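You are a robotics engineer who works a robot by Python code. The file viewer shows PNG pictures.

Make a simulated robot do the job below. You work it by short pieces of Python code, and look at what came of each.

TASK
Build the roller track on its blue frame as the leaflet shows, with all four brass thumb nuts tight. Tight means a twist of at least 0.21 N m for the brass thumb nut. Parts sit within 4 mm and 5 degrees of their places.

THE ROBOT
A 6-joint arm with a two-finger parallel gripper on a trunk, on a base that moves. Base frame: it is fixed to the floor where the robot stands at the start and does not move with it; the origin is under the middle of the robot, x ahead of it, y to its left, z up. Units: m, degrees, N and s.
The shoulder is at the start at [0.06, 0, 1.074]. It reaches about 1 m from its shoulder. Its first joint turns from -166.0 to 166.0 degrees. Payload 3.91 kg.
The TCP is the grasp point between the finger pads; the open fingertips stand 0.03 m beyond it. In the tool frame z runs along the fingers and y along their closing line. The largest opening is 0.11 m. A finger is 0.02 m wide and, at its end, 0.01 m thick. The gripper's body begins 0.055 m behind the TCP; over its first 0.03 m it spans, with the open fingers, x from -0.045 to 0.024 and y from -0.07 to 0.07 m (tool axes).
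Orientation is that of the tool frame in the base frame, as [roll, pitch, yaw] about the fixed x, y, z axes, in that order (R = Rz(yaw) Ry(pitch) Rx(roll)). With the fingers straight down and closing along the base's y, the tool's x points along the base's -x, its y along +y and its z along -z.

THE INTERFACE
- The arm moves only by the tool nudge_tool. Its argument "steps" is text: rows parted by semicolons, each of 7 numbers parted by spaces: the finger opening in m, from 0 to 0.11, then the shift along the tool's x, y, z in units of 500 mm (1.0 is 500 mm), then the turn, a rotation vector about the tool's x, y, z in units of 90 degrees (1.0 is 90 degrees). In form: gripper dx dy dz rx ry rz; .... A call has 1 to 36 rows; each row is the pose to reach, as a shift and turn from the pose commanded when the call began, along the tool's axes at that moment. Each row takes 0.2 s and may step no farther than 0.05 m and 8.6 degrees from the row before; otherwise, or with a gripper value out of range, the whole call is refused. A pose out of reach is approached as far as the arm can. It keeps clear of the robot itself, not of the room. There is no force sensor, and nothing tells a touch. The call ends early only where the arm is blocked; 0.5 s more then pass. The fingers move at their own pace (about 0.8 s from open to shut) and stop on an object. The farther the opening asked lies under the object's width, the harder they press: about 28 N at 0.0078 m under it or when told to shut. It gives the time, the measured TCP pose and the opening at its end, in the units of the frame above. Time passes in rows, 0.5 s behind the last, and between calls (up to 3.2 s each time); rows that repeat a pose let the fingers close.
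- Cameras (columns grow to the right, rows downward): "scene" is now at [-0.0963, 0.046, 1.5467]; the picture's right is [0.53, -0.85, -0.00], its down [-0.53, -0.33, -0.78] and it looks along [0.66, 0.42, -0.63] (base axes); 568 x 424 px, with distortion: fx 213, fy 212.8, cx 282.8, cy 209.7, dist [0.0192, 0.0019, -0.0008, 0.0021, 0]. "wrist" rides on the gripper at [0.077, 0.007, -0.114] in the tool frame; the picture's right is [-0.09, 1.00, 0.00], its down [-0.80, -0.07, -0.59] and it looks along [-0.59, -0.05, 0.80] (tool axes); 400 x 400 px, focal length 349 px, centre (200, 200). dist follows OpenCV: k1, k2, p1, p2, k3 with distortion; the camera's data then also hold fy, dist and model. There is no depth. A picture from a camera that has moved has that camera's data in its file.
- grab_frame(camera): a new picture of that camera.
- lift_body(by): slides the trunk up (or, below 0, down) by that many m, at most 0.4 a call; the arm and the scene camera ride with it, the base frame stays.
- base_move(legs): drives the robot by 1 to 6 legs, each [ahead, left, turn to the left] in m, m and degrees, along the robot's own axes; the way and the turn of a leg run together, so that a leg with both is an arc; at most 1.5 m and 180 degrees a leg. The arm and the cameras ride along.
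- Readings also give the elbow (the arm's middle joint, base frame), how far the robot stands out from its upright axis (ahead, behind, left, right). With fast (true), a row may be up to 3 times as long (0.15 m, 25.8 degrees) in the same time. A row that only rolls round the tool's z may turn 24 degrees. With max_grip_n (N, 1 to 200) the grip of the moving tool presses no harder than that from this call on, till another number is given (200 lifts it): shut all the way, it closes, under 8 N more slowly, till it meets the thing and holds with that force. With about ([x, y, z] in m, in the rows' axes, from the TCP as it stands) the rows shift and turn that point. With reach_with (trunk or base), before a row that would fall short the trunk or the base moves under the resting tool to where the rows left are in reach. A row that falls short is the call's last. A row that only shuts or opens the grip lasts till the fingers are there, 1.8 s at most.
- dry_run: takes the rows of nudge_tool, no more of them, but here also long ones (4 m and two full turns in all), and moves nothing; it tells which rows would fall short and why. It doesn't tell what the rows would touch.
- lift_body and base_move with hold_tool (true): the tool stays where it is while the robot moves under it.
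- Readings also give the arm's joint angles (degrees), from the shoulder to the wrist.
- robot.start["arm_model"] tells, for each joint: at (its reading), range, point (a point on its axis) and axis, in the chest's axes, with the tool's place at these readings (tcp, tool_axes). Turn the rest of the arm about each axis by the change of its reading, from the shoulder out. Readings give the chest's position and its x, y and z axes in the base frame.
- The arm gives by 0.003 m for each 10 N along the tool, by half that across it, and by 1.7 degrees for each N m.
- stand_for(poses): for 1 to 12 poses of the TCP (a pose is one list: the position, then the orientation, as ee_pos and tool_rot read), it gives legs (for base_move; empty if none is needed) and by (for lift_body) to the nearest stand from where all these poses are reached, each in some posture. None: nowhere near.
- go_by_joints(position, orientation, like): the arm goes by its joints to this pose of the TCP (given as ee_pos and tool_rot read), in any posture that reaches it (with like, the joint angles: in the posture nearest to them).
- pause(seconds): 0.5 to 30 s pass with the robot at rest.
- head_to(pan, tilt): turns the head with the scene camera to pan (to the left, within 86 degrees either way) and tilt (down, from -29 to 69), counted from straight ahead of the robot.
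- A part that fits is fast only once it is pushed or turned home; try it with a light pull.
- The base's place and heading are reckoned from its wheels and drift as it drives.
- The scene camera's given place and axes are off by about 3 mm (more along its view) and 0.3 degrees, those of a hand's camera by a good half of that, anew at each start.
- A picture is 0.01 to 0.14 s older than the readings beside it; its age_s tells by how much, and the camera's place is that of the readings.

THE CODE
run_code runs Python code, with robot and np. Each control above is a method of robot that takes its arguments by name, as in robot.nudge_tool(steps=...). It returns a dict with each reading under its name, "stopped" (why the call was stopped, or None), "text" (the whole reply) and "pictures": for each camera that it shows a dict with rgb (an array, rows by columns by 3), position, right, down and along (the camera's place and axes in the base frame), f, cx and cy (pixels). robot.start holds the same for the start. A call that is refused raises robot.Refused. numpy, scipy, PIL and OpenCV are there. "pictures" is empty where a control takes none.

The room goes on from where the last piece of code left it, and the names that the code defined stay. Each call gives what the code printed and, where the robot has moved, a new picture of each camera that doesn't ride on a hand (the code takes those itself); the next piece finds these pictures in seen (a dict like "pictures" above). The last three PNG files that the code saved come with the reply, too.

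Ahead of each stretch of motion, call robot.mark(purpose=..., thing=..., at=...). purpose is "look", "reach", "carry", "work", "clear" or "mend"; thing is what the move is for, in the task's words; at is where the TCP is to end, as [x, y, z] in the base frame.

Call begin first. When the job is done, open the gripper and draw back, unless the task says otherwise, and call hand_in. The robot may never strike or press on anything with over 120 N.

Request:
begin()

```text
The code runs in /workdir/runs/start0.
t: 0.0
ee_pos: [0.5088, 0.0183, 1.2015]
tool_rot: [179.9, 0.0, 180.0]
gripper_width: 0.1099
joint angles: [-10.8, 18.8, 0.0, 77.7, 0.0, 83.5, 10.8]
elbow: [0.1482, 0.0185, 1.4968]
trunk travel left (down, up): [-0.489, 0.051]
robot x, y, heading: [0.0011, -0.0033, 0.1]
stands out: [0.553, 0.28, 0.28, 0.28]
chest position: [0.0009, 0.0005, 1.0743]
chest axes: [[1.0, 0.0, -0.0008], [0.0, 1.0, -0.0002], [0.0008, 0.0002, 1.0]]
head pan, tilt: [32.2, 38.8]
at 0 s; pictures: scene
```

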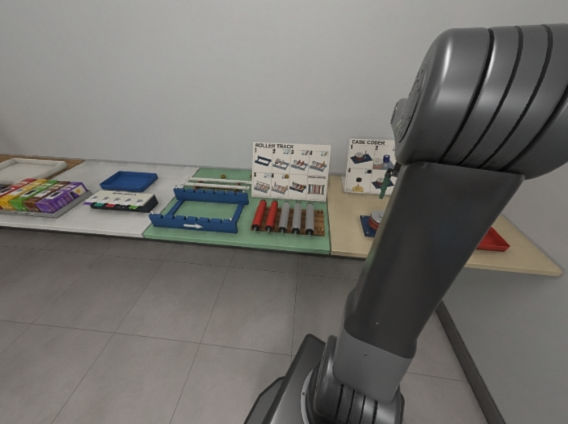

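```python
import json, os
from PIL import Image
s=robot.start
print({k:v for k,v in s.items() if k not in('pictures','text')})
p=s['pictures']['scene']
print({k:v for k,v in p.items() if k!='rgb'})
im=Image.fromarray(p['rgb']); im.crop((130,120,350,260)).resize((1320,840),Image.LANCZOS).save('a.png')
print(os.listdir('.'))
w=robot.grab_frame(camera='wrist')
print(w.keys())
print({k:v for k,v in w['pictures']['wrist'].items() if k!='rgb'})
Image.fromarray(w['pictures']['wrist']['rgb']).save('b.png')
```

```text
{'stopped': None, 't': 0.0, 'ee_pos': [0.5088, 0.0183, 1.2015], 'tool_rot': [179.9, 0.0, 180.0], 'gripper_width': 0.1099, 'joint angles': [-10.8, 18.8, 0.0, 77.7, 0.0, 83.5, 10.8], 'elbow': [0.1482, 0.0185, 1.4968], 'trunk travel left (down, up)': [-0.489, 0.051], 'robot x, y, heading': [0.0011, -0.0033, 0.1], 'stands out': [0.553, 0.28, 0.28, 0.28], 'chest position': [0.0009, 0.0005, 1.0743], 'chest axes': [[1.0, 0.0, -0.0008], [0.0, 1.0, -0.0002], [0.0008, 0.0002, 1.0]], 'head pan, tilt': [32.2, 38.8], 'arm_model': {'at': [-10.75, 18.78, 0.0, 77.72, 0.0, 83.51, 10.75], 'range': [[-164.0, 164.0], [-84.0, 118.0], [0.0, 0.0], [2.0, 152.0], [-164.0, 164.0], [-115.0, 115.0], [-172.0, 172.0]], 'point': [[0.0593, -0.0002, -0.1798], [0.0592, -0.0002, 0.0002], [0.0999, 0.0075, 0.1223], [0.1483, 0.0167, 0.4234], [0.2553, 0.037, 0.3608], [0.5064, 0.0185, 0.3333], [0.5065, 0.0185, 0.2633]], 'axis': [[0.0008, 0.0002, -1.0], [-0.1866, 0.9824, 0.0], [0.0, 0.0, 0.0], [-0.1866, 0.9824, 0.0], [0.9762, 0.1854, -0.1123], [-0.1866, 0.9824, 0.0], [0.0008, 0.0001, -1.0]], 'slides': [False, False, False, False, False, False, False], 'tcp': [0.5066, 0.0185, 0.1283], 'tool_axes': [[-1.0, 0.0, -0.0008], [0.0, 1.0, 0.0001], [0.0008, 0.0001, -1.0]]}}
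{'position': array([-0.0963,  0.046 ,  1.5467]), 'right': array([ 5.330e-01, -8.461e-01, -3.000e-04]), 'down': array([-0.5305, -0.3339, -0.7791]), 'along': array([ 0.6592,  0.4154, -0.6268]), 'f': 213.0, 'cx': 282.8, 'cy': 209.7, 'fy': 212.8, 'dist': array([ 0.0192,  0.0019, -0.0008,  0.0021,  0.    ]), 'model': 'radial', 'age_s': 0.035}
['now.json', '.link', '.new', 'a.png', '.mark', '.shown', 'printed.txt', 'pics']
dict_keys(['stopped', 'text', 'taken', 'pictures'])
{'position': array([0.4324, 0.0253, 1.3159]), 'right': array([0.088 , 0.9961, 0.0013]), 'down': array([ 0.8012, -0.0716,  0.5941]), 'along': array([ 0.5919, -0.0512, -0.8044]), 'f': 348.8, 'cx': 200.0, 'cy': 200.0, 'age_s': 0.036}
at 0 s; pictures: a.png, b.png
```

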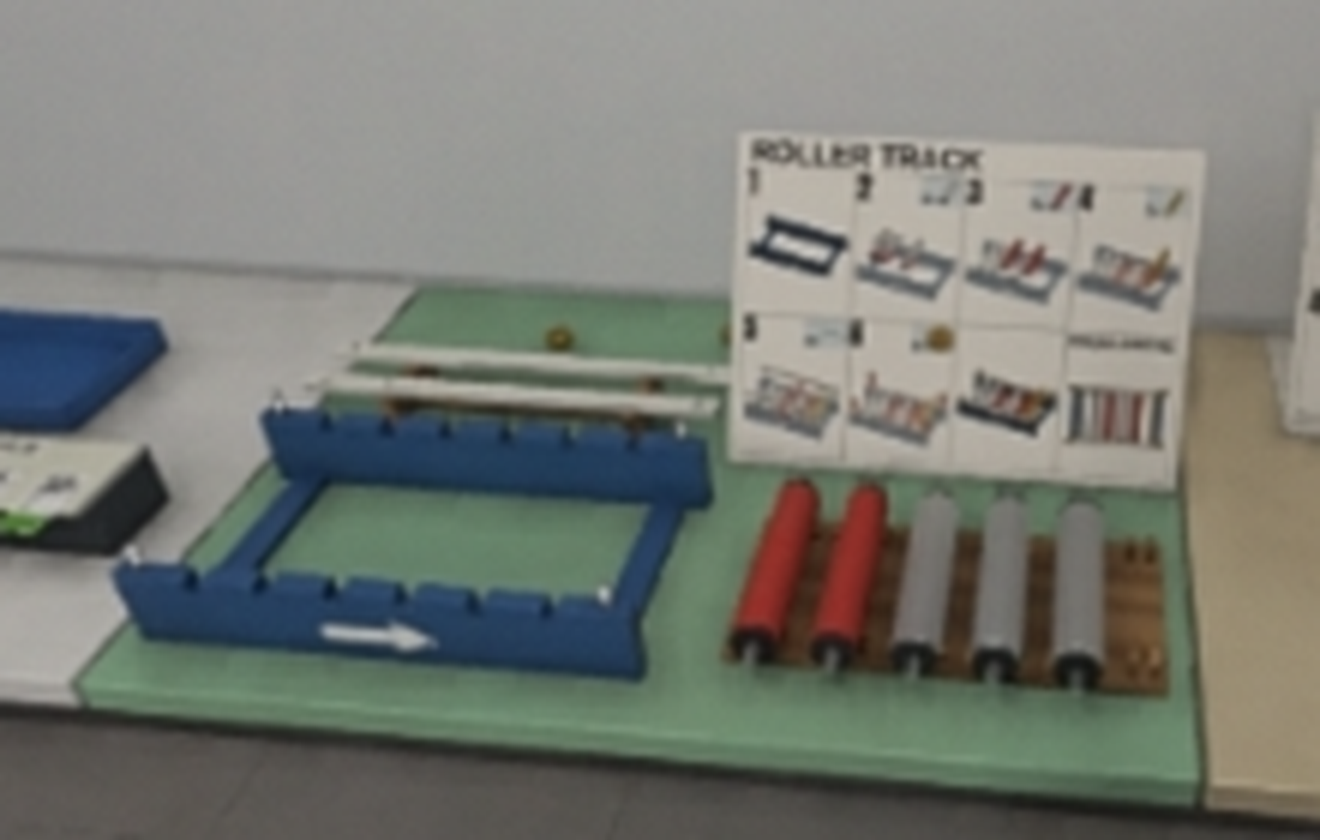

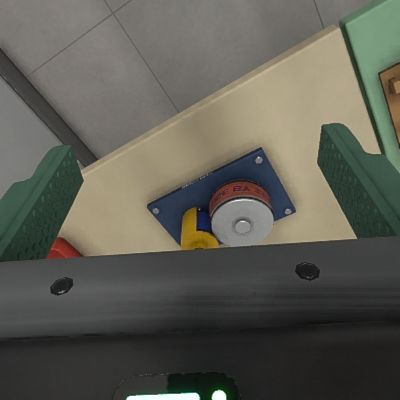

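```python
import cv2
from scipy.spatial.transform import Rotation as Rot
np.set_printoptions(precision=4,suppress=True,linewidth=160)
def ray(p,u,v):
    if 'dist' in p and p['dist'] is not None:
        K=np.array([[p['f'],0,p['cx']],[0,p.get('fy',p['f']),p['cy']],[0,0,1.]])
        x,y=cv2.undistortPoints(np.array([[[u,v]]],float),K,np.array(p['dist'],float))[0,0]
    else:
        x,y=(u-p['cx'])/p['f'],(v-p['cy'])/p['f']
    d=np.array(p['right'])*x+np.array(p['down'])*y+np.array(p['along'])
    return np.array(p['position']),d/np.linalg.norm(d)
def onz(p,u,v,z):
    o,d=ray(p,u,v); return o+d*(z-o[2])/d[2]
def proj(p,P):
    P=np.atleast_2d(np.array(P,float))-np.array(p['position'])
    c=np.stack([P@np.array(p['right']),P@np.array(p['down']),P@np.array(p['along'])],1)
    K=np.array([[p['f'],0,p['cx']],[0,p.get('fy',p['f']),p['cy']],[0,0,1.]])
    d=np.array(p['dist'],float) if 'dist' in p else np.zeros(5)
    return cv2.projectPoints(c,np.zeros(3),np.zeros(3),K,d)[0][:,0]
def tri(obs):
    A=np.zeros((3,3));b=np.zeros(3);rs=[]
    for p,u,v in obs:
        o,d=ray(p,u,v);M=np.eye(3)-np.outer(d,d);A+=M;b+=M@o;rs.append((o,M))
    X=np.linalg.solve(A,b)
    return X,[float(np.linalg.norm(M@(X-o))) for o,M in rs]
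def crop(p,box,k,name):
    im=Image.fromarray(p['rgb'] if isinstance(p,dict) else p).crop(box)
    im.resize((im.width*k,im.height*k),Image.BICUBIC).save(name)
S0=s['pictures']['scene'];W0=w['pictures']['wrist']
print(tri([(S0,330.5,251),(W0,340,24)]))
for z in (0.75,0.8,0.85):
    print(z,[onz(S0,u,v,z) for u,v in [(0,223),(143,235),(330.5,251),(560,273),(199,168),(328,175)]])
Image.fromarray(S0['rgb']).resize((1704,1272),Image.BICUBIC).save('a.png')
```

```text
(array([0.5318, 0.1967, 0.8236]), [0.0002282902075730427, 0.00022829020757314584])
0.75 [array([-0.1687,  1.8013,  0.75  ]), array([0.1786, 1.0751, 0.75  ]), array([0.5956, 0.2118, 0.75  ]), array([ 1.0007, -0.6424,  0.75  ]), array([0.8329, 1.4111, 0.75  ]), array([1.2706, 0.5091, 0.75  ])]
0.8 [array([-0.1641,  1.6912,  0.8   ]), array([0.1613, 1.0105, 0.8   ]), array([0.5521, 0.2014, 0.8   ]), array([ 0.9319, -0.5992,  0.8   ]), array([0.7746, 1.3254, 0.8   ]), array([1.1849, 0.48  , 0.8   ])]
0.85 [array([-0.1596,  1.581 ,  0.85  ]), array([0.1441, 0.9459, 0.85  ]), array([0.5087, 0.191 , 0.85  ]), array([ 0.863, -0.556,  0.85 ]), array([0.7163, 1.2398, 0.85  ]), array([1.0991, 0.4509, 0.85  ])]
at 0 s; pictures: a.png
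```

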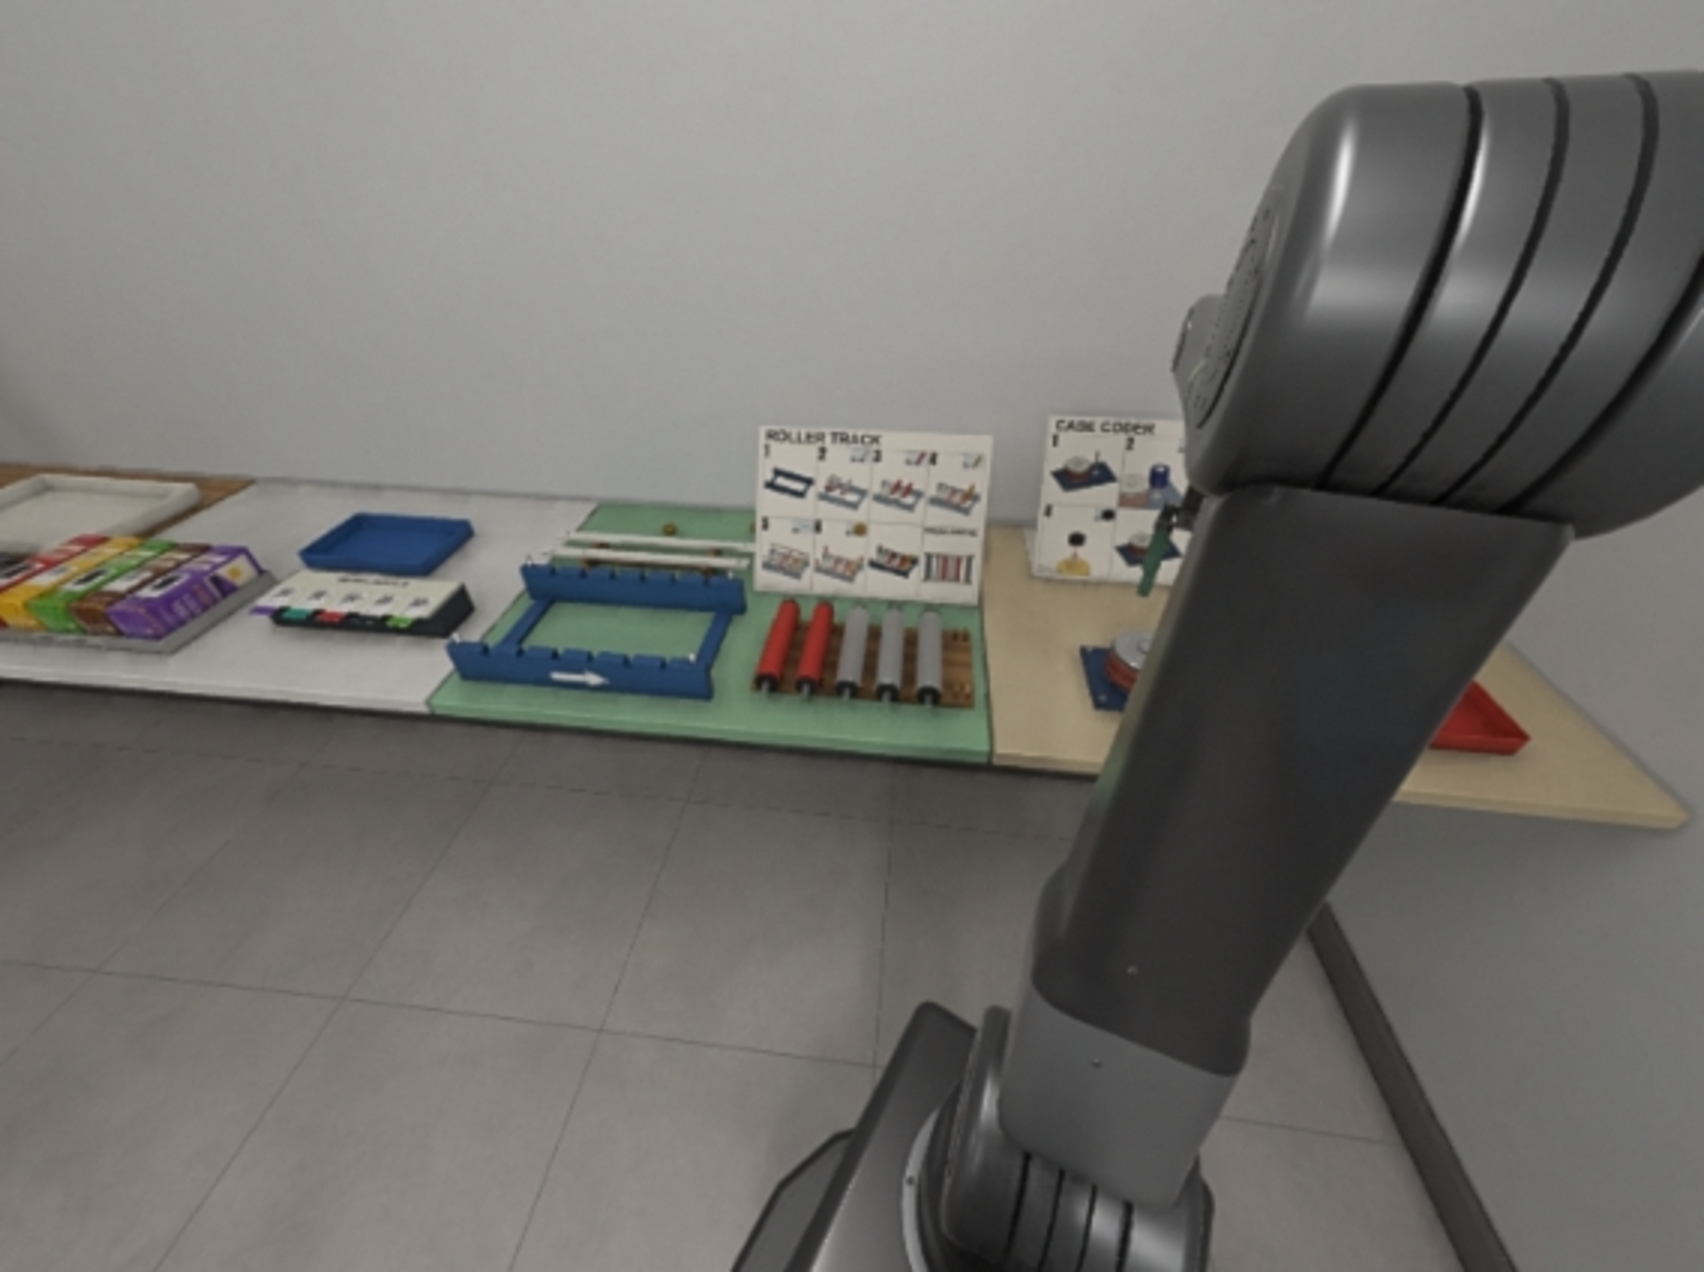

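```python
ZT=0.824
a=onz(S0,0,223,ZT);b=onz(S0,330.5,251,ZT);c=onz(S0,560,273,ZT)
d=(a-c)[:2];d/=np.linalg.norm(d);th=np.degrees(np.arctan2(-d[0],d[1]));print(th)
Rt=Rot.from_euler('z',th,degrees=True).as_matrix()
def T(P): return Rt.T@P
for n,u,v,z in [('edgeL',143,235,ZT),('edgeR',330.5,251,ZT),('backL',199,168,ZT),('frFL',154,226,ZT),('frFR',237,233,ZT),('frBR',248.5,204,ZT),('rackFL',250.5,230,ZT),('rackFR',324.5,236,ZT),('leafL',251.5,197,ZT),('leafR',326,201.5,ZT),('nut',223.3,176.5,ZT+.01),('nut2',251,176.5,ZT+.01),('barL',188,179,ZT+.03),('bar2L',184,184,ZT+.03),('bar2R',249.5,188,ZT+.03)]:
    print(n,T(onz(S0,u,v,z)))
o,dd=ray(S0,253,142);o=T(o);dd=T(dd)
for X in(0.93,0.96,1.0):print(o+dd*(X-o[0])/dd[0])
for z in (0.8,0.85,0.89):print('chest tip',onz(S0,310,334,z))
print('base',onz(S0,283,377,0.3),onz(S0,283,377,0.2))
```

```text
25.57177110834053
edgeL [0.5608 0.8175 0.824 ]
edgeR [ 0.564  -0.0522  0.824 ]
backL [1.2278 0.8362 0.824 ]
frFL [0.6245 0.8026 0.824 ]
frFR [0.624  0.3834 0.824 ]
frBR [0.8538 0.3838 0.824 ]
rackFL [0.6514 0.3243 0.824 ]
rackFR [ 0.6523 -0.0297  0.824 ]
leafL [0.922  0.3826 0.824 ]
leafR [ 0.9273 -0.0478  0.824 ]
nut [1.1157 0.6173 0.834 ]
nut2 [1.1372 0.4353 0.834 ]
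barL [1.0259 0.8124 0.854 ]
bar2L [0.9666 0.8093 0.854 ]
bar2R [0.9699 0.4031 0.854 ]
[0.93   0.346  1.1506]
[0.96   0.354  1.1387]
[1.     0.3645 1.1228]
chest tip [0.1932 0.1255 0.8   ]
chest tip [0.1738 0.1201 0.85  ]
chest tip [0.1583 0.1159 0.89  ]
base [0.1527 0.2036 0.3   ] [0.1727 0.2163 0.2   ]
at 0 s; pictures: none, as the robot has not moved
```

```python
def show(r):
    print({k:r[k] for k in ('stopped','t','ee_pos','tool_rot','gripper_width','joint angles','robot x, y, heading','chest position') if k in r})
tgt=Rt@np.array([0.28,0.42,0]);turn=-10
h=np.radians(turn)/2
leg=Rot.from_euler('z',-h).apply(tgt)*h/np.sin(h)
print(tgt,leg)
robot.mark(purpose='reach',thing='roller track station',at=[float(tgt[0]+0.504),float(tgt[1]-0.07),1.2])
r=robot.base_move(legs=[[float(leg[0]),float(leg[1]),turn]]);show(r)
r=robot.head_to(pan=42,tilt=48);show(r)
S1=robot.grab_frame(camera='scene')['pictures']['scene'];W1=robot.grab_frame(camera='wrist')['pictures']['wrist']
crop(S1,(0,0,568,424),3,'a.png');crop(W1,(0,0,400,400),2,'b.png')
```

```text
[0.0713 0.4997 0.    ] [0.0275 0.5047 0.    ]
{'stopped': None, 't': 3.0, 'ee_pos': [0.575, 0.4285, 1.2004], 'tool_rot': [180.0, -0.1, 170.3], 'gripper_width': 0.1099, 'joint angles': [-10.7, 18.8, 0.0, 77.7, 0.0, 83.6, 10.8], 'robot x, y, heading': [0.0718, 0.4956, -9.7], 'chest position': [0.0725, 0.4974, 1.0744]}
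{'stopped': None, 't': 4.1, 'ee_pos': [0.5761, 0.4296, 1.2012], 'tool_rot': [180.0, -0.1, 170.3], 'gripper_width': 0.1099, 'joint angles': [-10.8, 18.8, 0.0, 77.7, 0.0, 83.6, 10.8], 'robot x, y, heading': [0.0717, 0.4957, -9.7], 'chest position': [0.0728, 0.4959, 1.0729]}
at 4 s; pictures: scene, a.png, b.png
```

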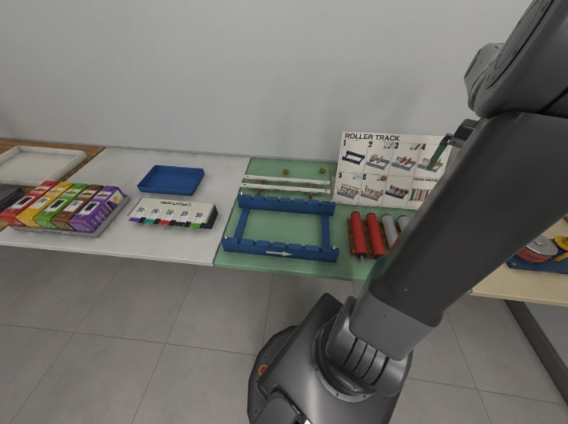

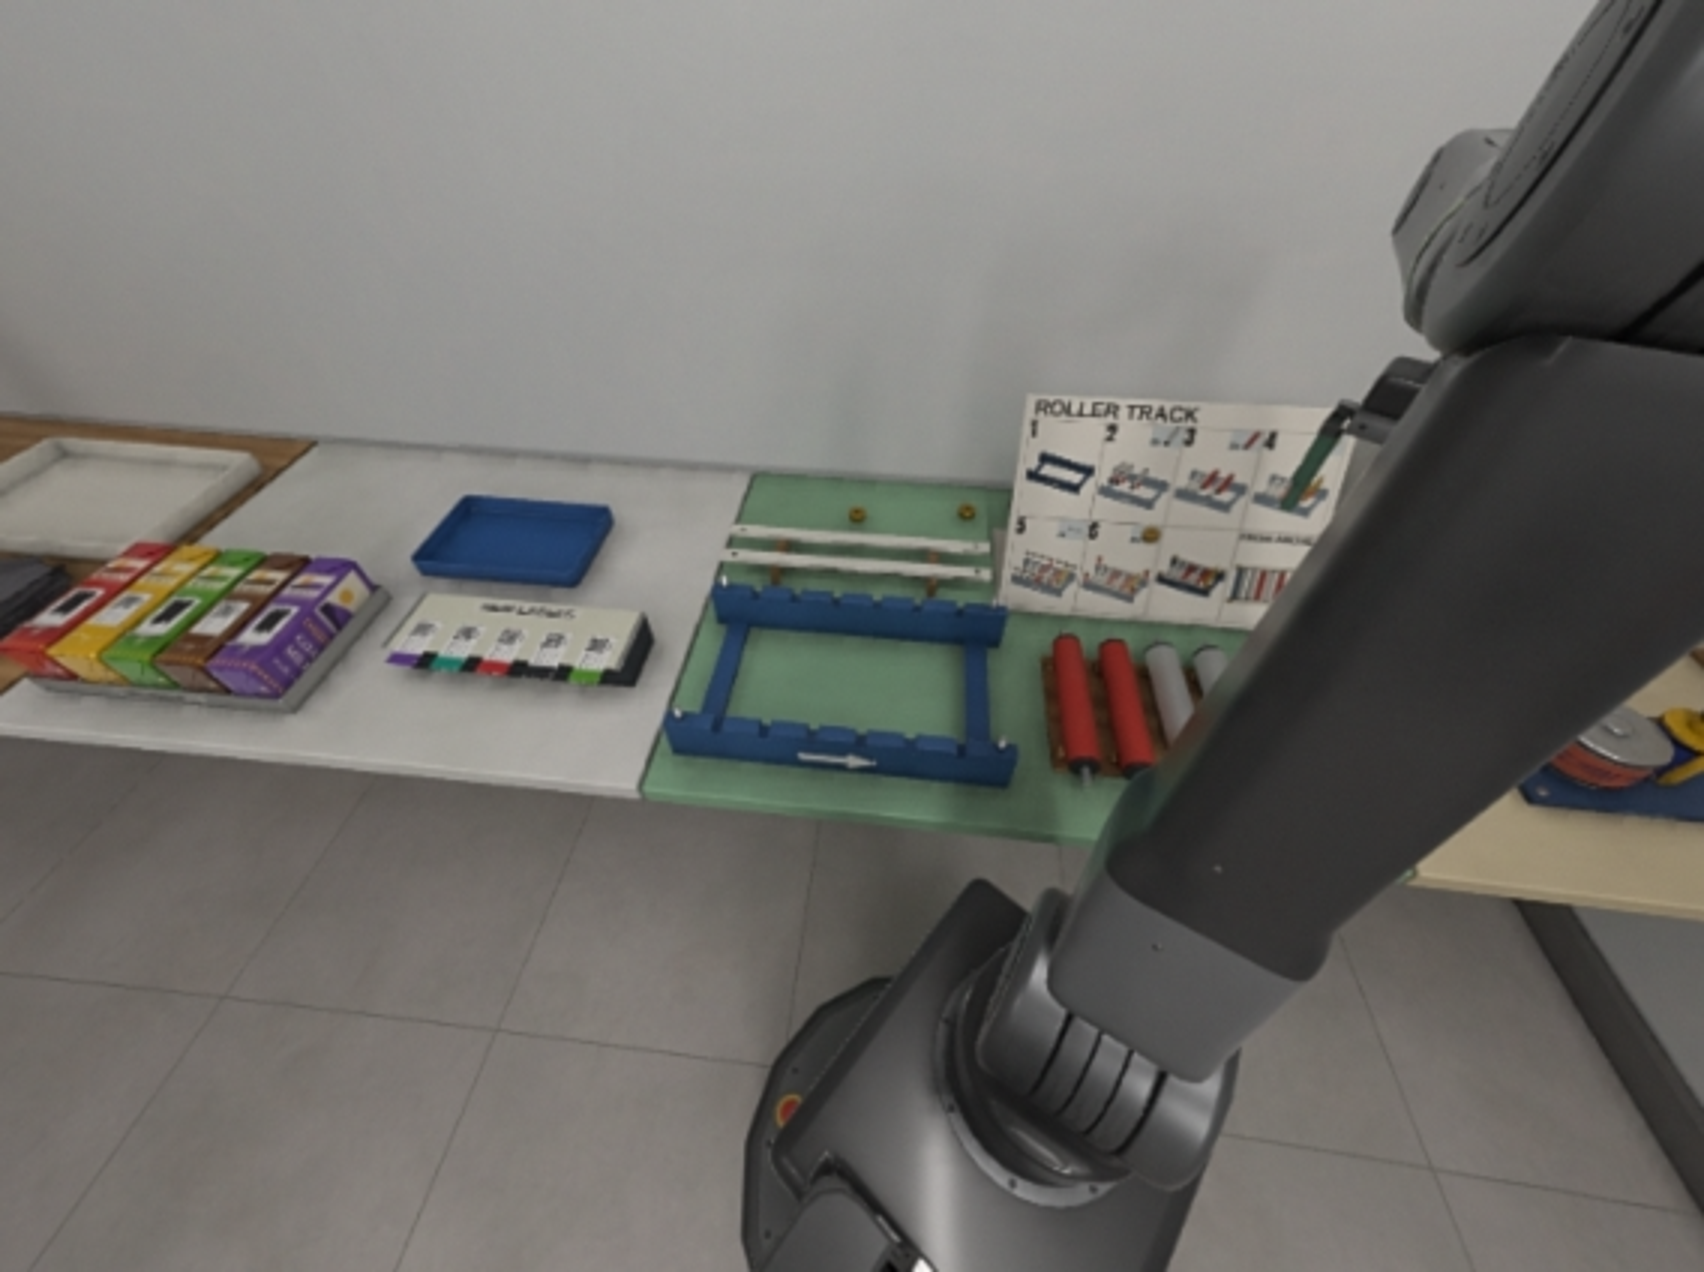

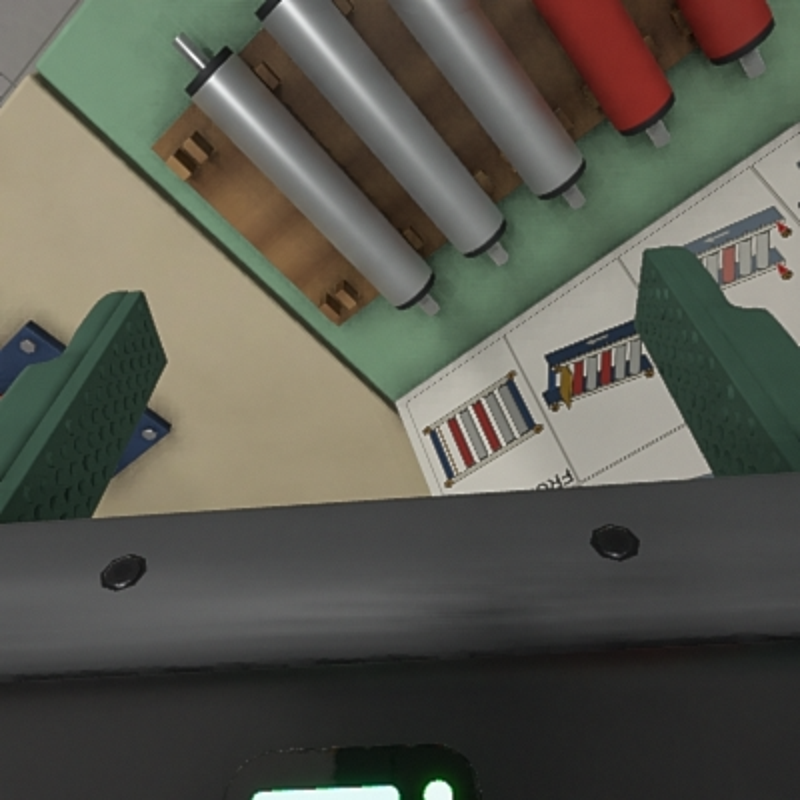

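```python
from scipy.spatial.transform import Slerp
import pickle
def Tp(p):
    q=dict(p)
    for k in('position','right','down','along'): q[k]=Rt.T@np.array(p[k])
    return q
def meas(r):
    return Rt.T@np.array(r['ee_pos']), Rt.T@Rot.from_euler('xyz',r['tool_rot'],degrees=True).as_matrix()
R0=np.diag([-1.,1,-1])
def Rz(a): return Rot.from_euler('z',a,degrees=True).as_matrix()
def Ry(a): return Rot.from_euler('y',a,degrees=True).as_matrix()
def Rx(a): return Rot.from_euler('x',a,degrees=True).as_matrix()
def ori(yaw,lean=0): return Rz(yaw)@Ry(-lean)@R0   # yaw 0: camera on the robot's side; lean>0: fingers point ahead
class St: pass
C=St()
C.p=Rt.T@np.array([0.5756,0.429,1.2010]); C.R=ori(-9.7-th); C.g=0.11
LOG=[];PICS={}
def rows_of(poses,p0=None,R_0=None):
    p0=C.p if p0 is None else p0; R_0=C.R if R_0 is None else R_0
    out=[]
    for p,R,g in poses:
        d=R_0.T@(p-p0)/0.5; rv=Rot.from_matrix(R_0.T@R).as_rotvec(degrees=True)/90
        out.append('%.4f '%g+' '.join('%.6f'%x for x in list(d)+list(rv)))
    return '; '.join(out)
def plan(wps,v=0.045,w=8.0,blend=0.04,vend=None):
    # wps: list of (pos,R,grip); rounded corners, eased ends
    P=[C.p]+[np.array(x[0],float) for x in wps];Rs=[C.R]+[x[1] for x in wps];G=[C.g]+[x[2] for x in wps]
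    L=[]
    for i in range(len(P)-1):
        ang=np.degrees(Rot.from_matrix(Rs[i].T@Rs[i+1]).magnitude())
        vv=wps[i][3] if len(wps[i])>3 else v
        L.append(max(np.linalg.norm(P[i+1]-P[i])/vv,ang/w,1e-3))
    s=np.r_[0,np.cumsum(L)];sl=Slerp(s,Rot.from_matrix(np.array(Rs)));P=np.array(P)
    def lin(t): return np.array([np.interp(t,s,P[:,k]) for k in range(3)])
    def pos(t):
        for i in range(1,len(s)-1):
            la=np.linalg.norm(P[i]-P[i-1]);lb=np.linalg.norm(P[i+1]-P[i])
            if la<1e-6 or lb<1e-6: continue
            a=min(blend/la,0.5)*L[i-1];b=min(blend/lb,0.5)*L[i]
            if s[i]-a<t<s[i]+b:
                u=(t-s[i]+a)/(2*a) if t<s[i] else 0.5+(t-s[i])/(2*b)
                return (1-u)**2*lin(s[i]-a)+2*u*(1-u)*P[i]+u*u*lin(s[i]+b)
        return lin(t)
    n=int(np.ceil(s[-1]+1.0)) if s[-1]>1.2 else max(1,int(np.ceil(s[-1])))
    sp=np.ones(n)
    if n>2: sp[0]=0.5;sp[-1]=0.5
    ts=np.clip(np.cumsum(sp)/sp.sum()*s[-1],0,s[-1])
    return [(pos(t),sl(t).as_matrix(),float(np.interp(t,s,G))) for t in ts]
def run(poses,quiet=False,**kw):
    r=None
    for i in range(0,len(poses),36):
        ch=poses[i:i+36]
        r=robot.nudge_tool(steps=rows_of(ch),**kw)
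        C.p,C.R,C.g=ch[-1][0].copy(),ch[-1][1].copy(),ch[-1][2]
        mp,mR=meas(r);C.r=r
        e=Rot.from_matrix(mR@C.R.T).as_rotvec(degrees=True)
        LOG.append((C.p.copy(),C.R.copy(),mp,mR,r['joint angles'],r['gripper_width']))
        if not quiet or r['stopped']: print('t',r['t'],'stop',r['stopped'],'cmd',C.p,'err mm',(mp-C.p)*1000,'deg',e.round(2),'w',r['gripper_width'],'J',r['joint angles'],'chz',r['chest position'][2])
        if r['stopped']:
            print(r['text']); raise RuntimeError('stopped')
    return r
def dry(poses):
    print(robot.dry_run(steps=rows_of(poses[-36:] if len(poses)<=36 else poses[::-1][::int(np.ceil(len(poses)/36))][::-1]))['text'])
def mark(purpose,thing,p): robot.mark(purpose=purpose,thing=thing,at=[float(x) for x in Rt@np.array(p,float)])
def snap(name,cam='wrist'):
    p=Tp(robot.grab_frame(camera=cam)['pictures'][cam]);p['cmd']=(C.p.copy(),C.R.copy());PICS[name]=p;return p
def up(p,name,k=3,rot=False,box=None):
    im=Image.fromarray(p['rgb'])
    if box: im=im.crop(box)
    im=im.resize((im.width*k,im.height*k),Image.BICUBIC)
    if rot: im=im.rotate(180)
    im.save(name)
S1t=Tp(S1);W1t=Tp(W1);S0t=Tp(S0);PICS.update(S0=S0t,S1=S1t,W1=W1t)
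print(C.p)
print('leaf top L',tri([(S0t,253,142),(S1t,342.5,131.3)]),'bot L',tri([(S0t,251.5,197),(S1t,333,203)]))
print('corner',tri([(S0t,330.5,251),(W1t,18,36)]))
ps=plan([([0.69,0.165,1.10],ori(0,46),0.11)]);print(len(ps));dry(ps)
```

```text
[0.7044 0.1385 1.201 ]
leaf top L (array([1.0576, 0.3795, 1.1005]), [0.0005054273053750867, 0.0005054273053749929]) bot L (array([0.9068, 0.3773, 0.8366]), [0.001289721247759259, 0.0012897212477591677])
corner (array([ 0.5676, -0.0551,  0.8217]), [0.0026549789591734946, 0.0026549789591735597])
9
every row is in reach
at 4 s; pictures: scene
```

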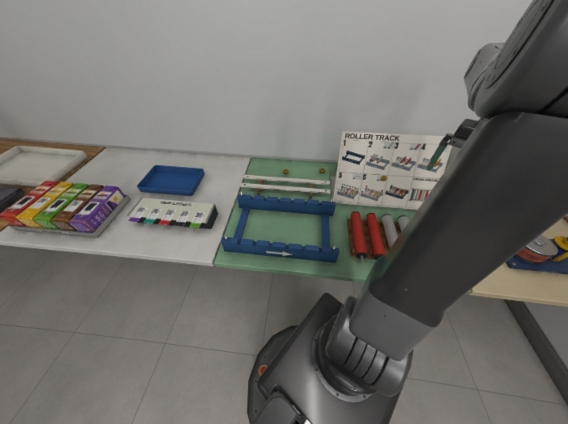

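```python
tp=[0.755,0.165,1.13]
mark('look','leaflet',tp)
run(plan([(tp,ori(3,35),0.11)]))
W2=snap('W2');up(W2,'a.png',4,True,(0,0,400,260))
```

```text
t 6.3 stop None cmd [0.755 0.165 1.13 ] err mm [ 0.093   0.4802 -0.3   ] deg [-0.25  0.09 -0.14] w 0.1099 J [-8.4, 15.7, 0.0, 95.3, 25.7, 40.6, -45.3] chz 1.0729
at 6 s; pictures: scene, a.png
```

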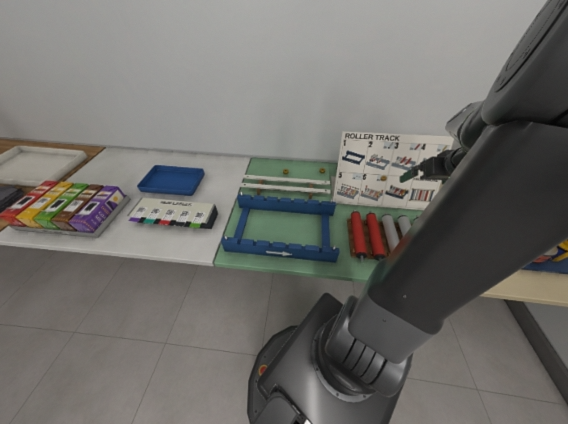

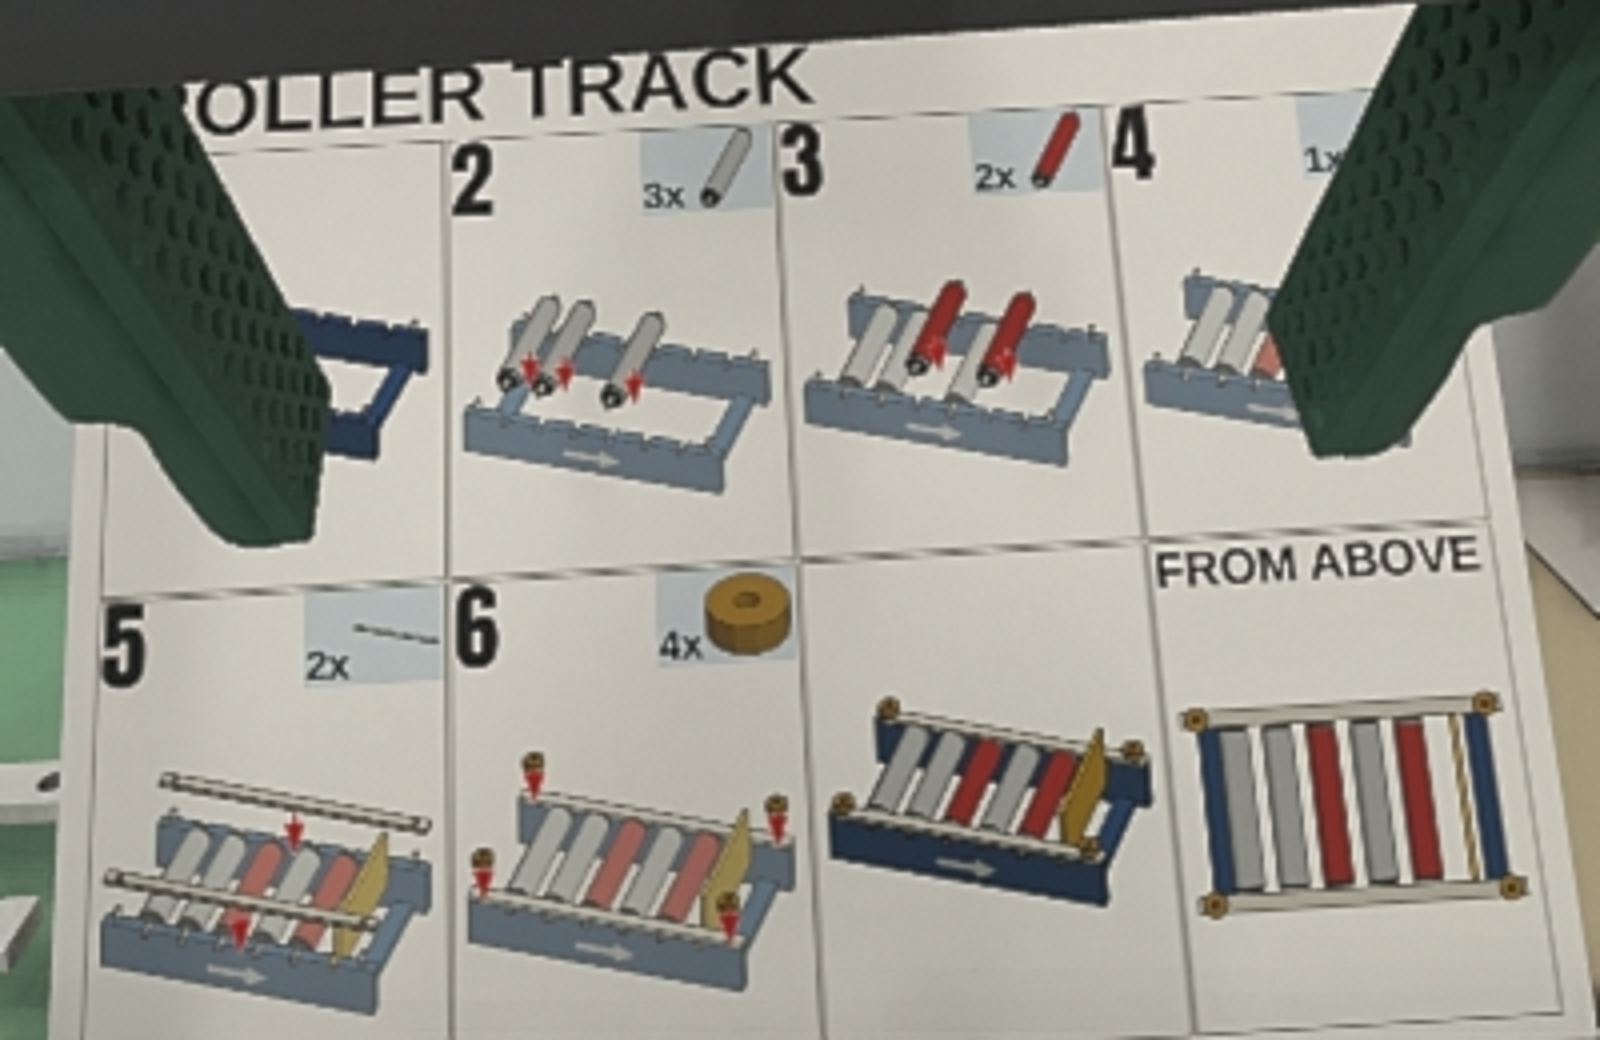

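```python
im=Image.fromarray(W2['rgb']).rotate(180)
im.crop((110,160,290,280)).resize((1620,1080),Image.LANCZOS).save('a.png')
im.crop((195,270,395,400)).resize((1600,1040),Image.LANCZOS).save('b.png')
S2=snap('S2','scene');up(S2,'c.png',8,False,(210,140,410,280))
```

```text
at 6 s; pictures: a.png, b.png, c.png
```

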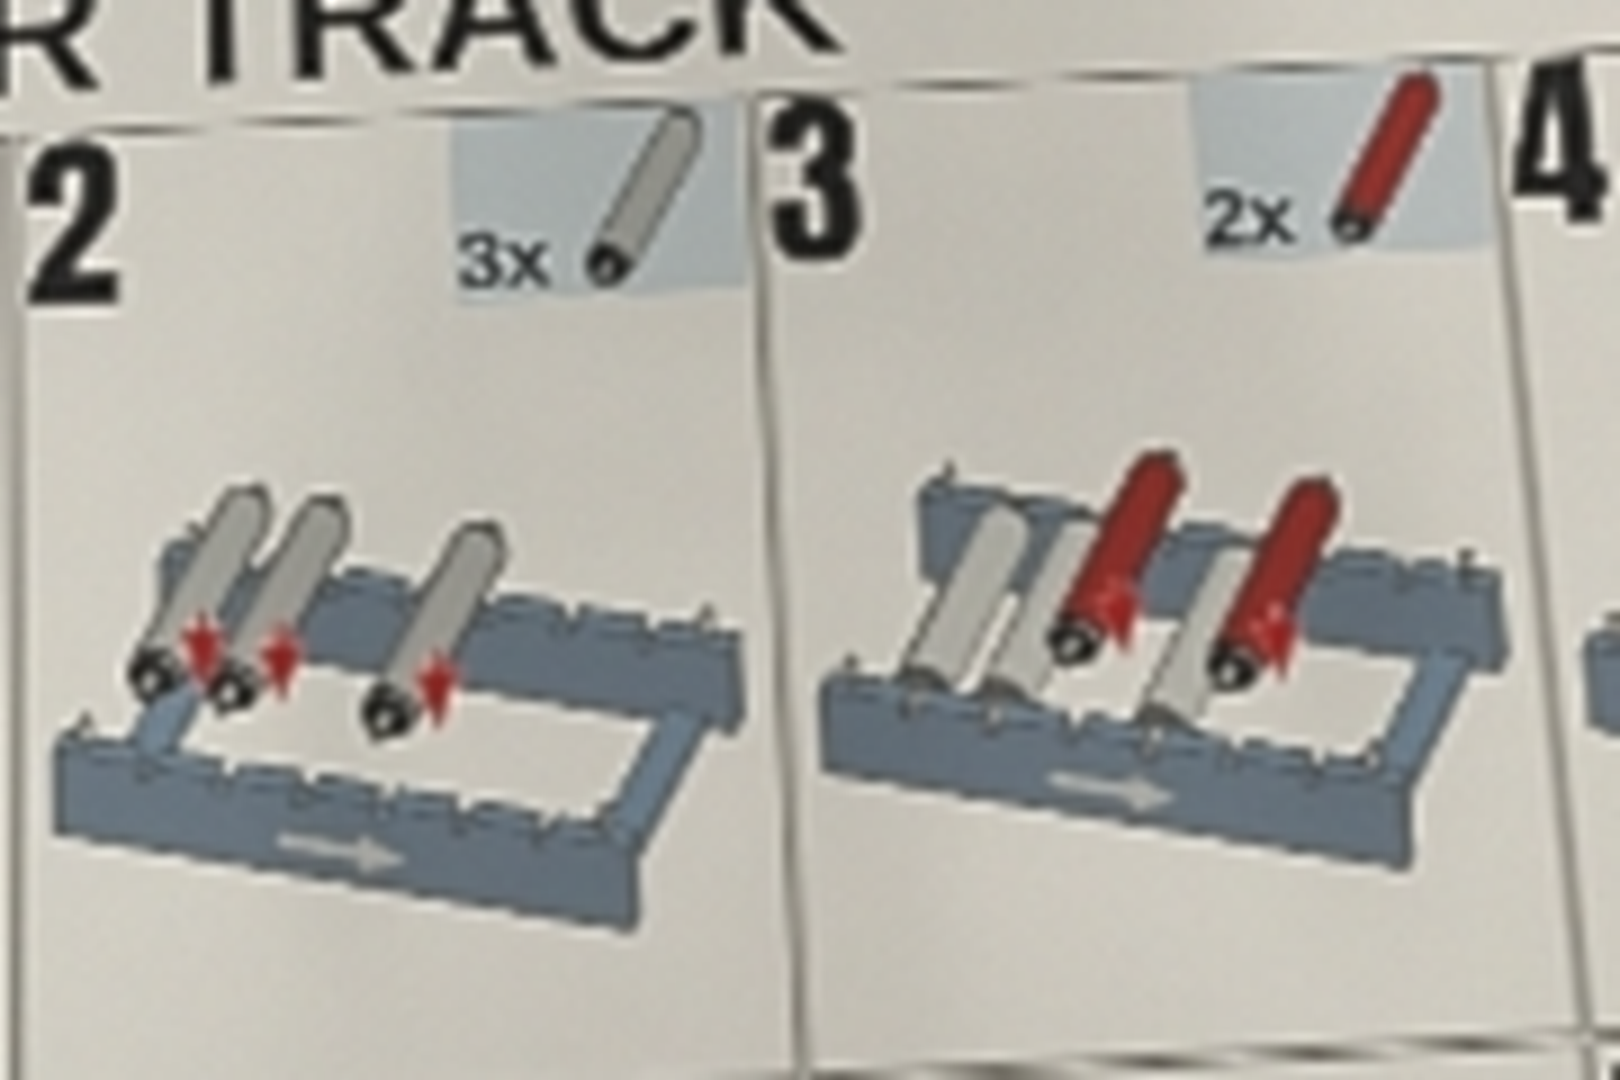

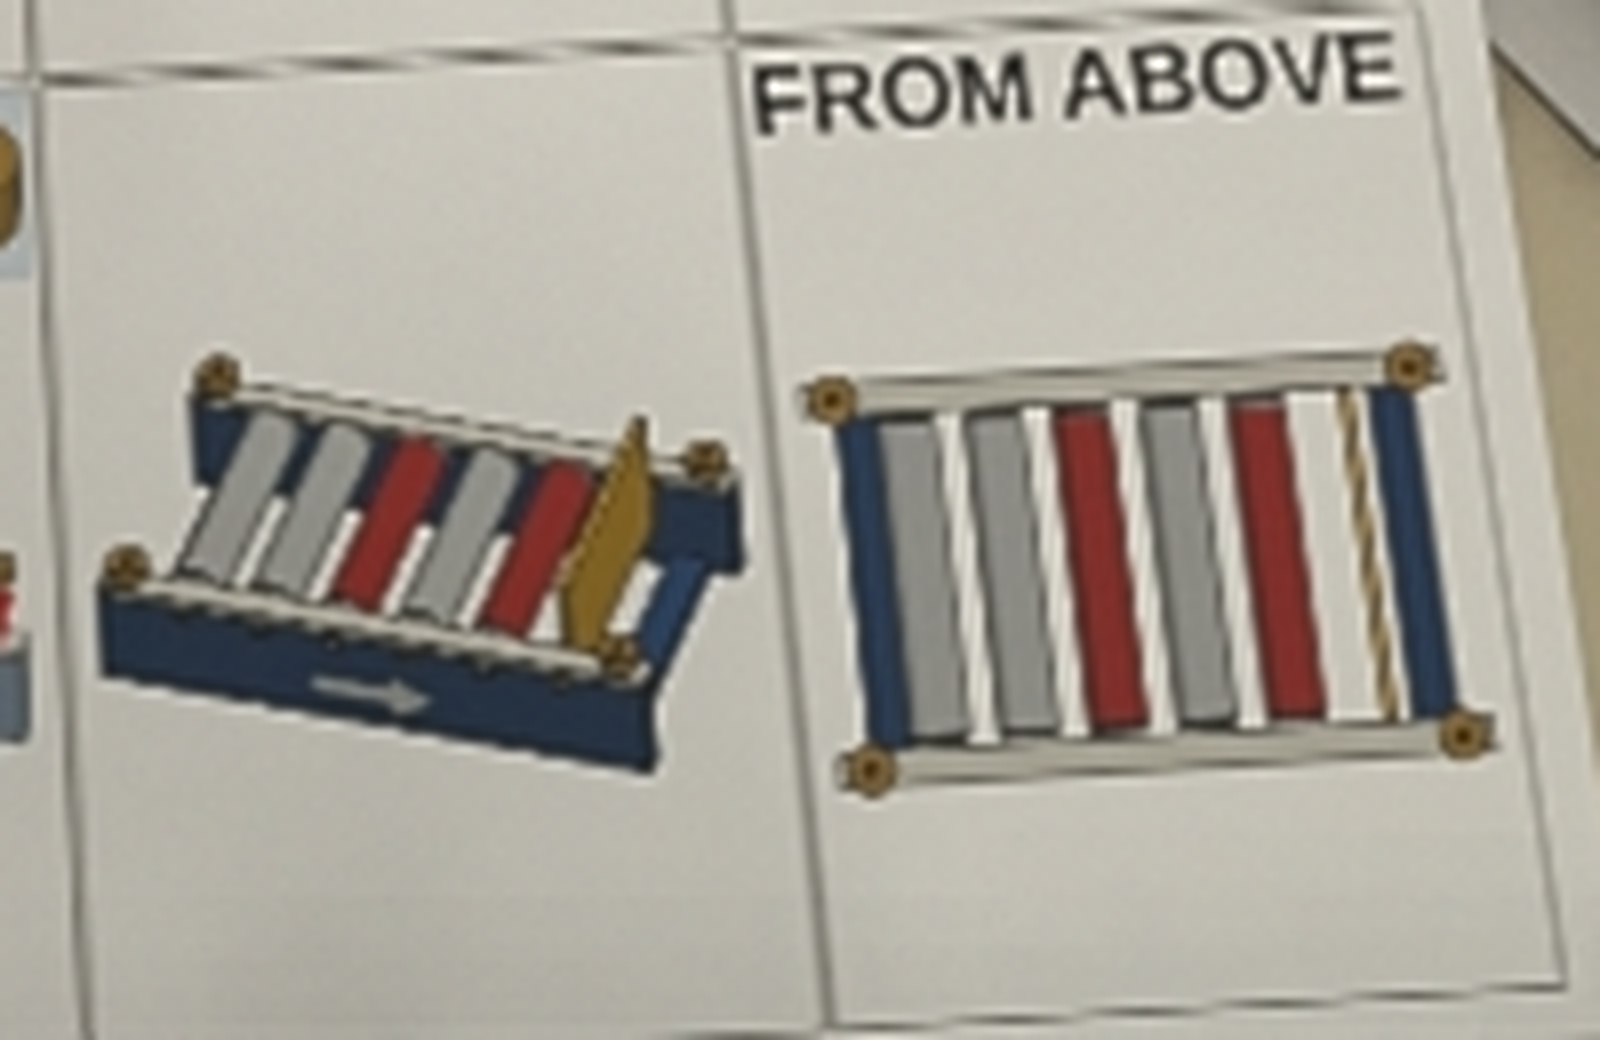

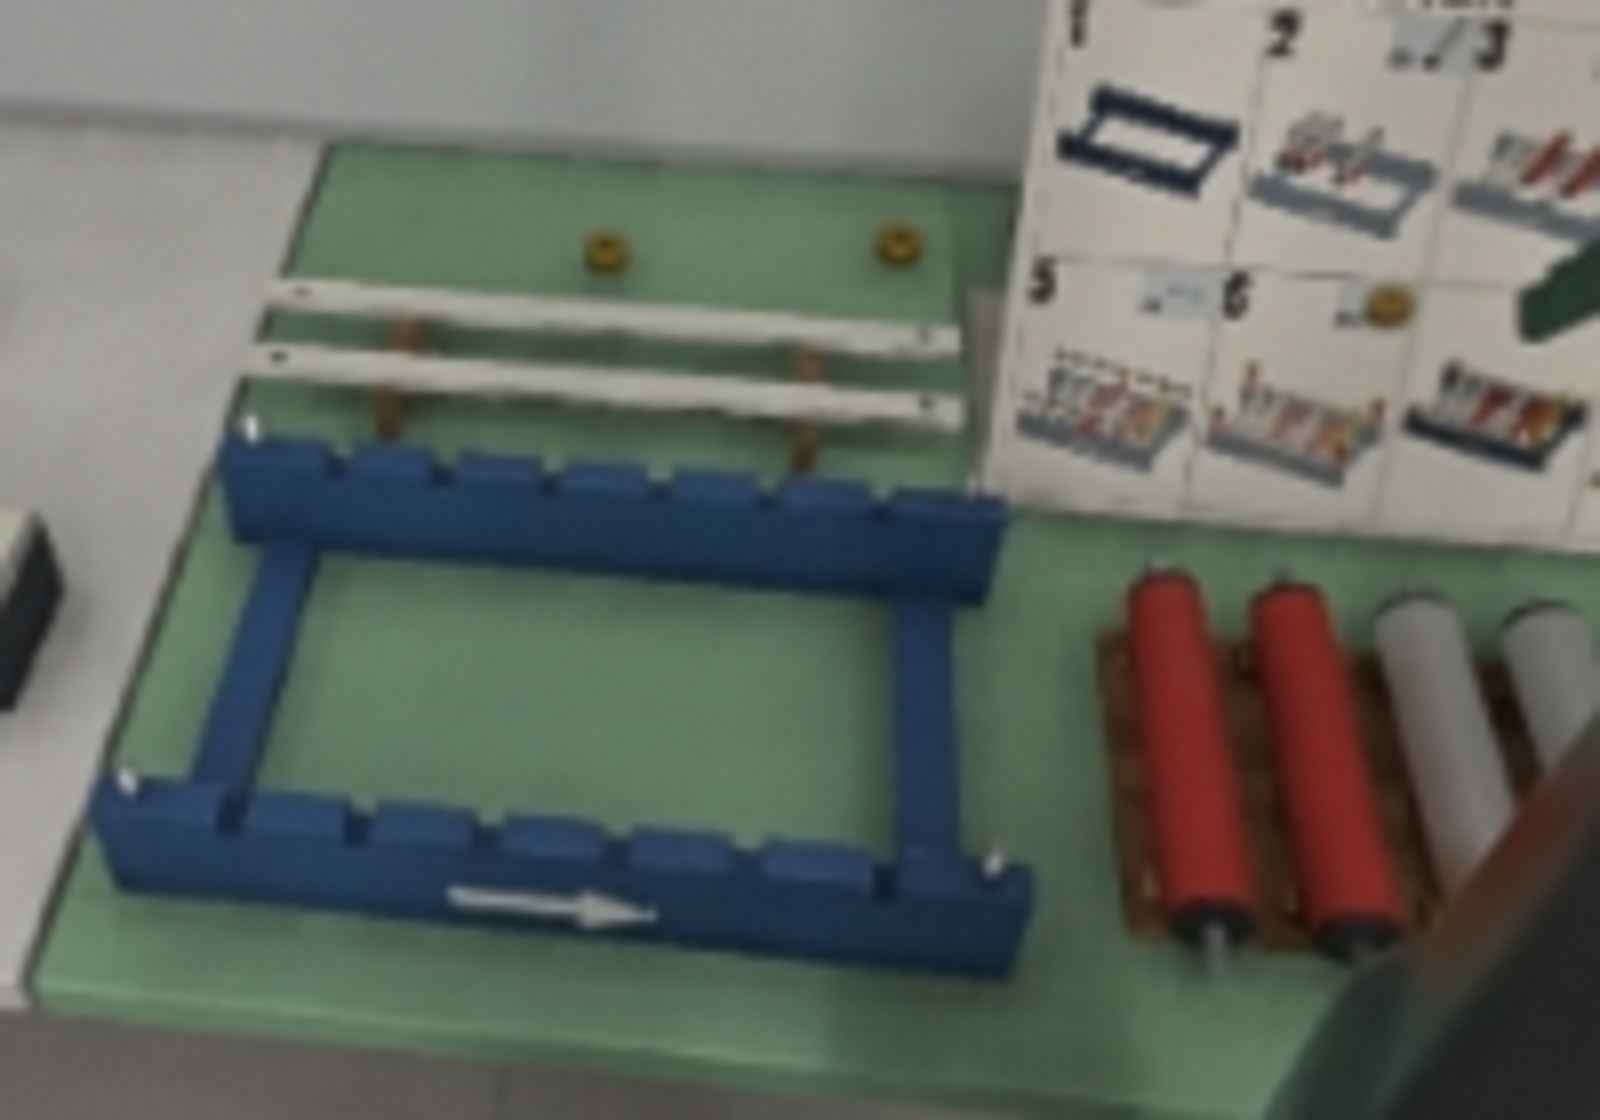

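```python
up(W1t,'a.png',4,False,(0,0,400,260))
up(S0t,'b.png',10,False,(240,180,340,250))
# roller 5 near axle tip
print(tri([(W1t,90,19),(S0t,130+1077/6,120+688/6)]))
for z in (0.855,0.865,0.875):
    print(z,[onz(W1t,u/2,v/2,z) for u,v in [(180,38),(433,312),(502,262),(578,206),(662,144),(756,75)]])
def s2(u,v): return (S2,210+u/8,140+v/8)
def s0(u,v): return (S0t,130+u/6,120+v/6)
for n,a,b in [('studNL',s2(127,778),s0(133,556)),('studNR',s2(993,860),s0(603,595)),('studFL',s2(251,427),s0(278,402)),('studFR',s2(973,487),s0(681,430)),('nut1',s2(606,252),s0(560,338)),('frNRb',s2(1012,977),s0(643,678)),('frNLb',s2(118,887),s0(143,637))]:
    print(n,tri([a,b]))
```

```text
(array([0.6184, 0.0417, 0.8589]), [0.0005258681908319549, 0.0005258681908319713])
0.855 [array([0.6183, 0.04  , 0.855 ]), array([0.8596, 0.0386, 0.855 ]), array([0.8598, 0.1017, 0.855 ]), array([0.8595, 0.1651, 0.855 ]), array([0.8591, 0.2284, 0.855 ]), array([0.8589, 0.2918, 0.855 ])]
0.865 [array([0.6189, 0.0431, 0.865 ]), array([0.855 , 0.0418, 0.865 ]), array([0.8552, 0.1035, 0.865 ]), array([0.8549, 0.1656, 0.865 ]), array([0.8545, 0.2275, 0.865 ]), array([0.8543, 0.2895, 0.865 ])]
0.875 [array([0.6195, 0.0463, 0.875 ]), array([0.8504, 0.045 , 0.875 ]), array([0.8506, 0.1054, 0.875 ]), array([0.8503, 0.1661, 0.875 ]), array([0.8499, 0.2266, 0.875 ]), array([0.8497, 0.2872, 0.875 ])]
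studNL (array([0.6182, 0.7705, 0.9171]), [0.00037977343429592596, 0.0003797734342957806])
studNR (array([0.6197, 0.3986, 0.9157]), [0.0014175903881628188, 0.0014175903881629333])
studFL (array([0.8426, 0.7725, 0.9146]), [0.000343119813343661, 0.00034311981334362744])
studFR (array([0.8422, 0.3984, 0.9143]), [0.0005792747866670947, 0.0005792747866671019])
nut1 (array([1.1064, 0.6128, 0.8406]), [0.00028123153426396586, 0.0002812315342643208])
frNRb (array([0.6106, 0.3766, 0.8385]), [0.0003103579326571257, 0.0003103579326571192])
frNLb (array([0.6087, 0.7879, 0.8389]), [0.000309584981848908, 0.0003095849818489631])
at 6 s; pictures: a.png, b.png
```

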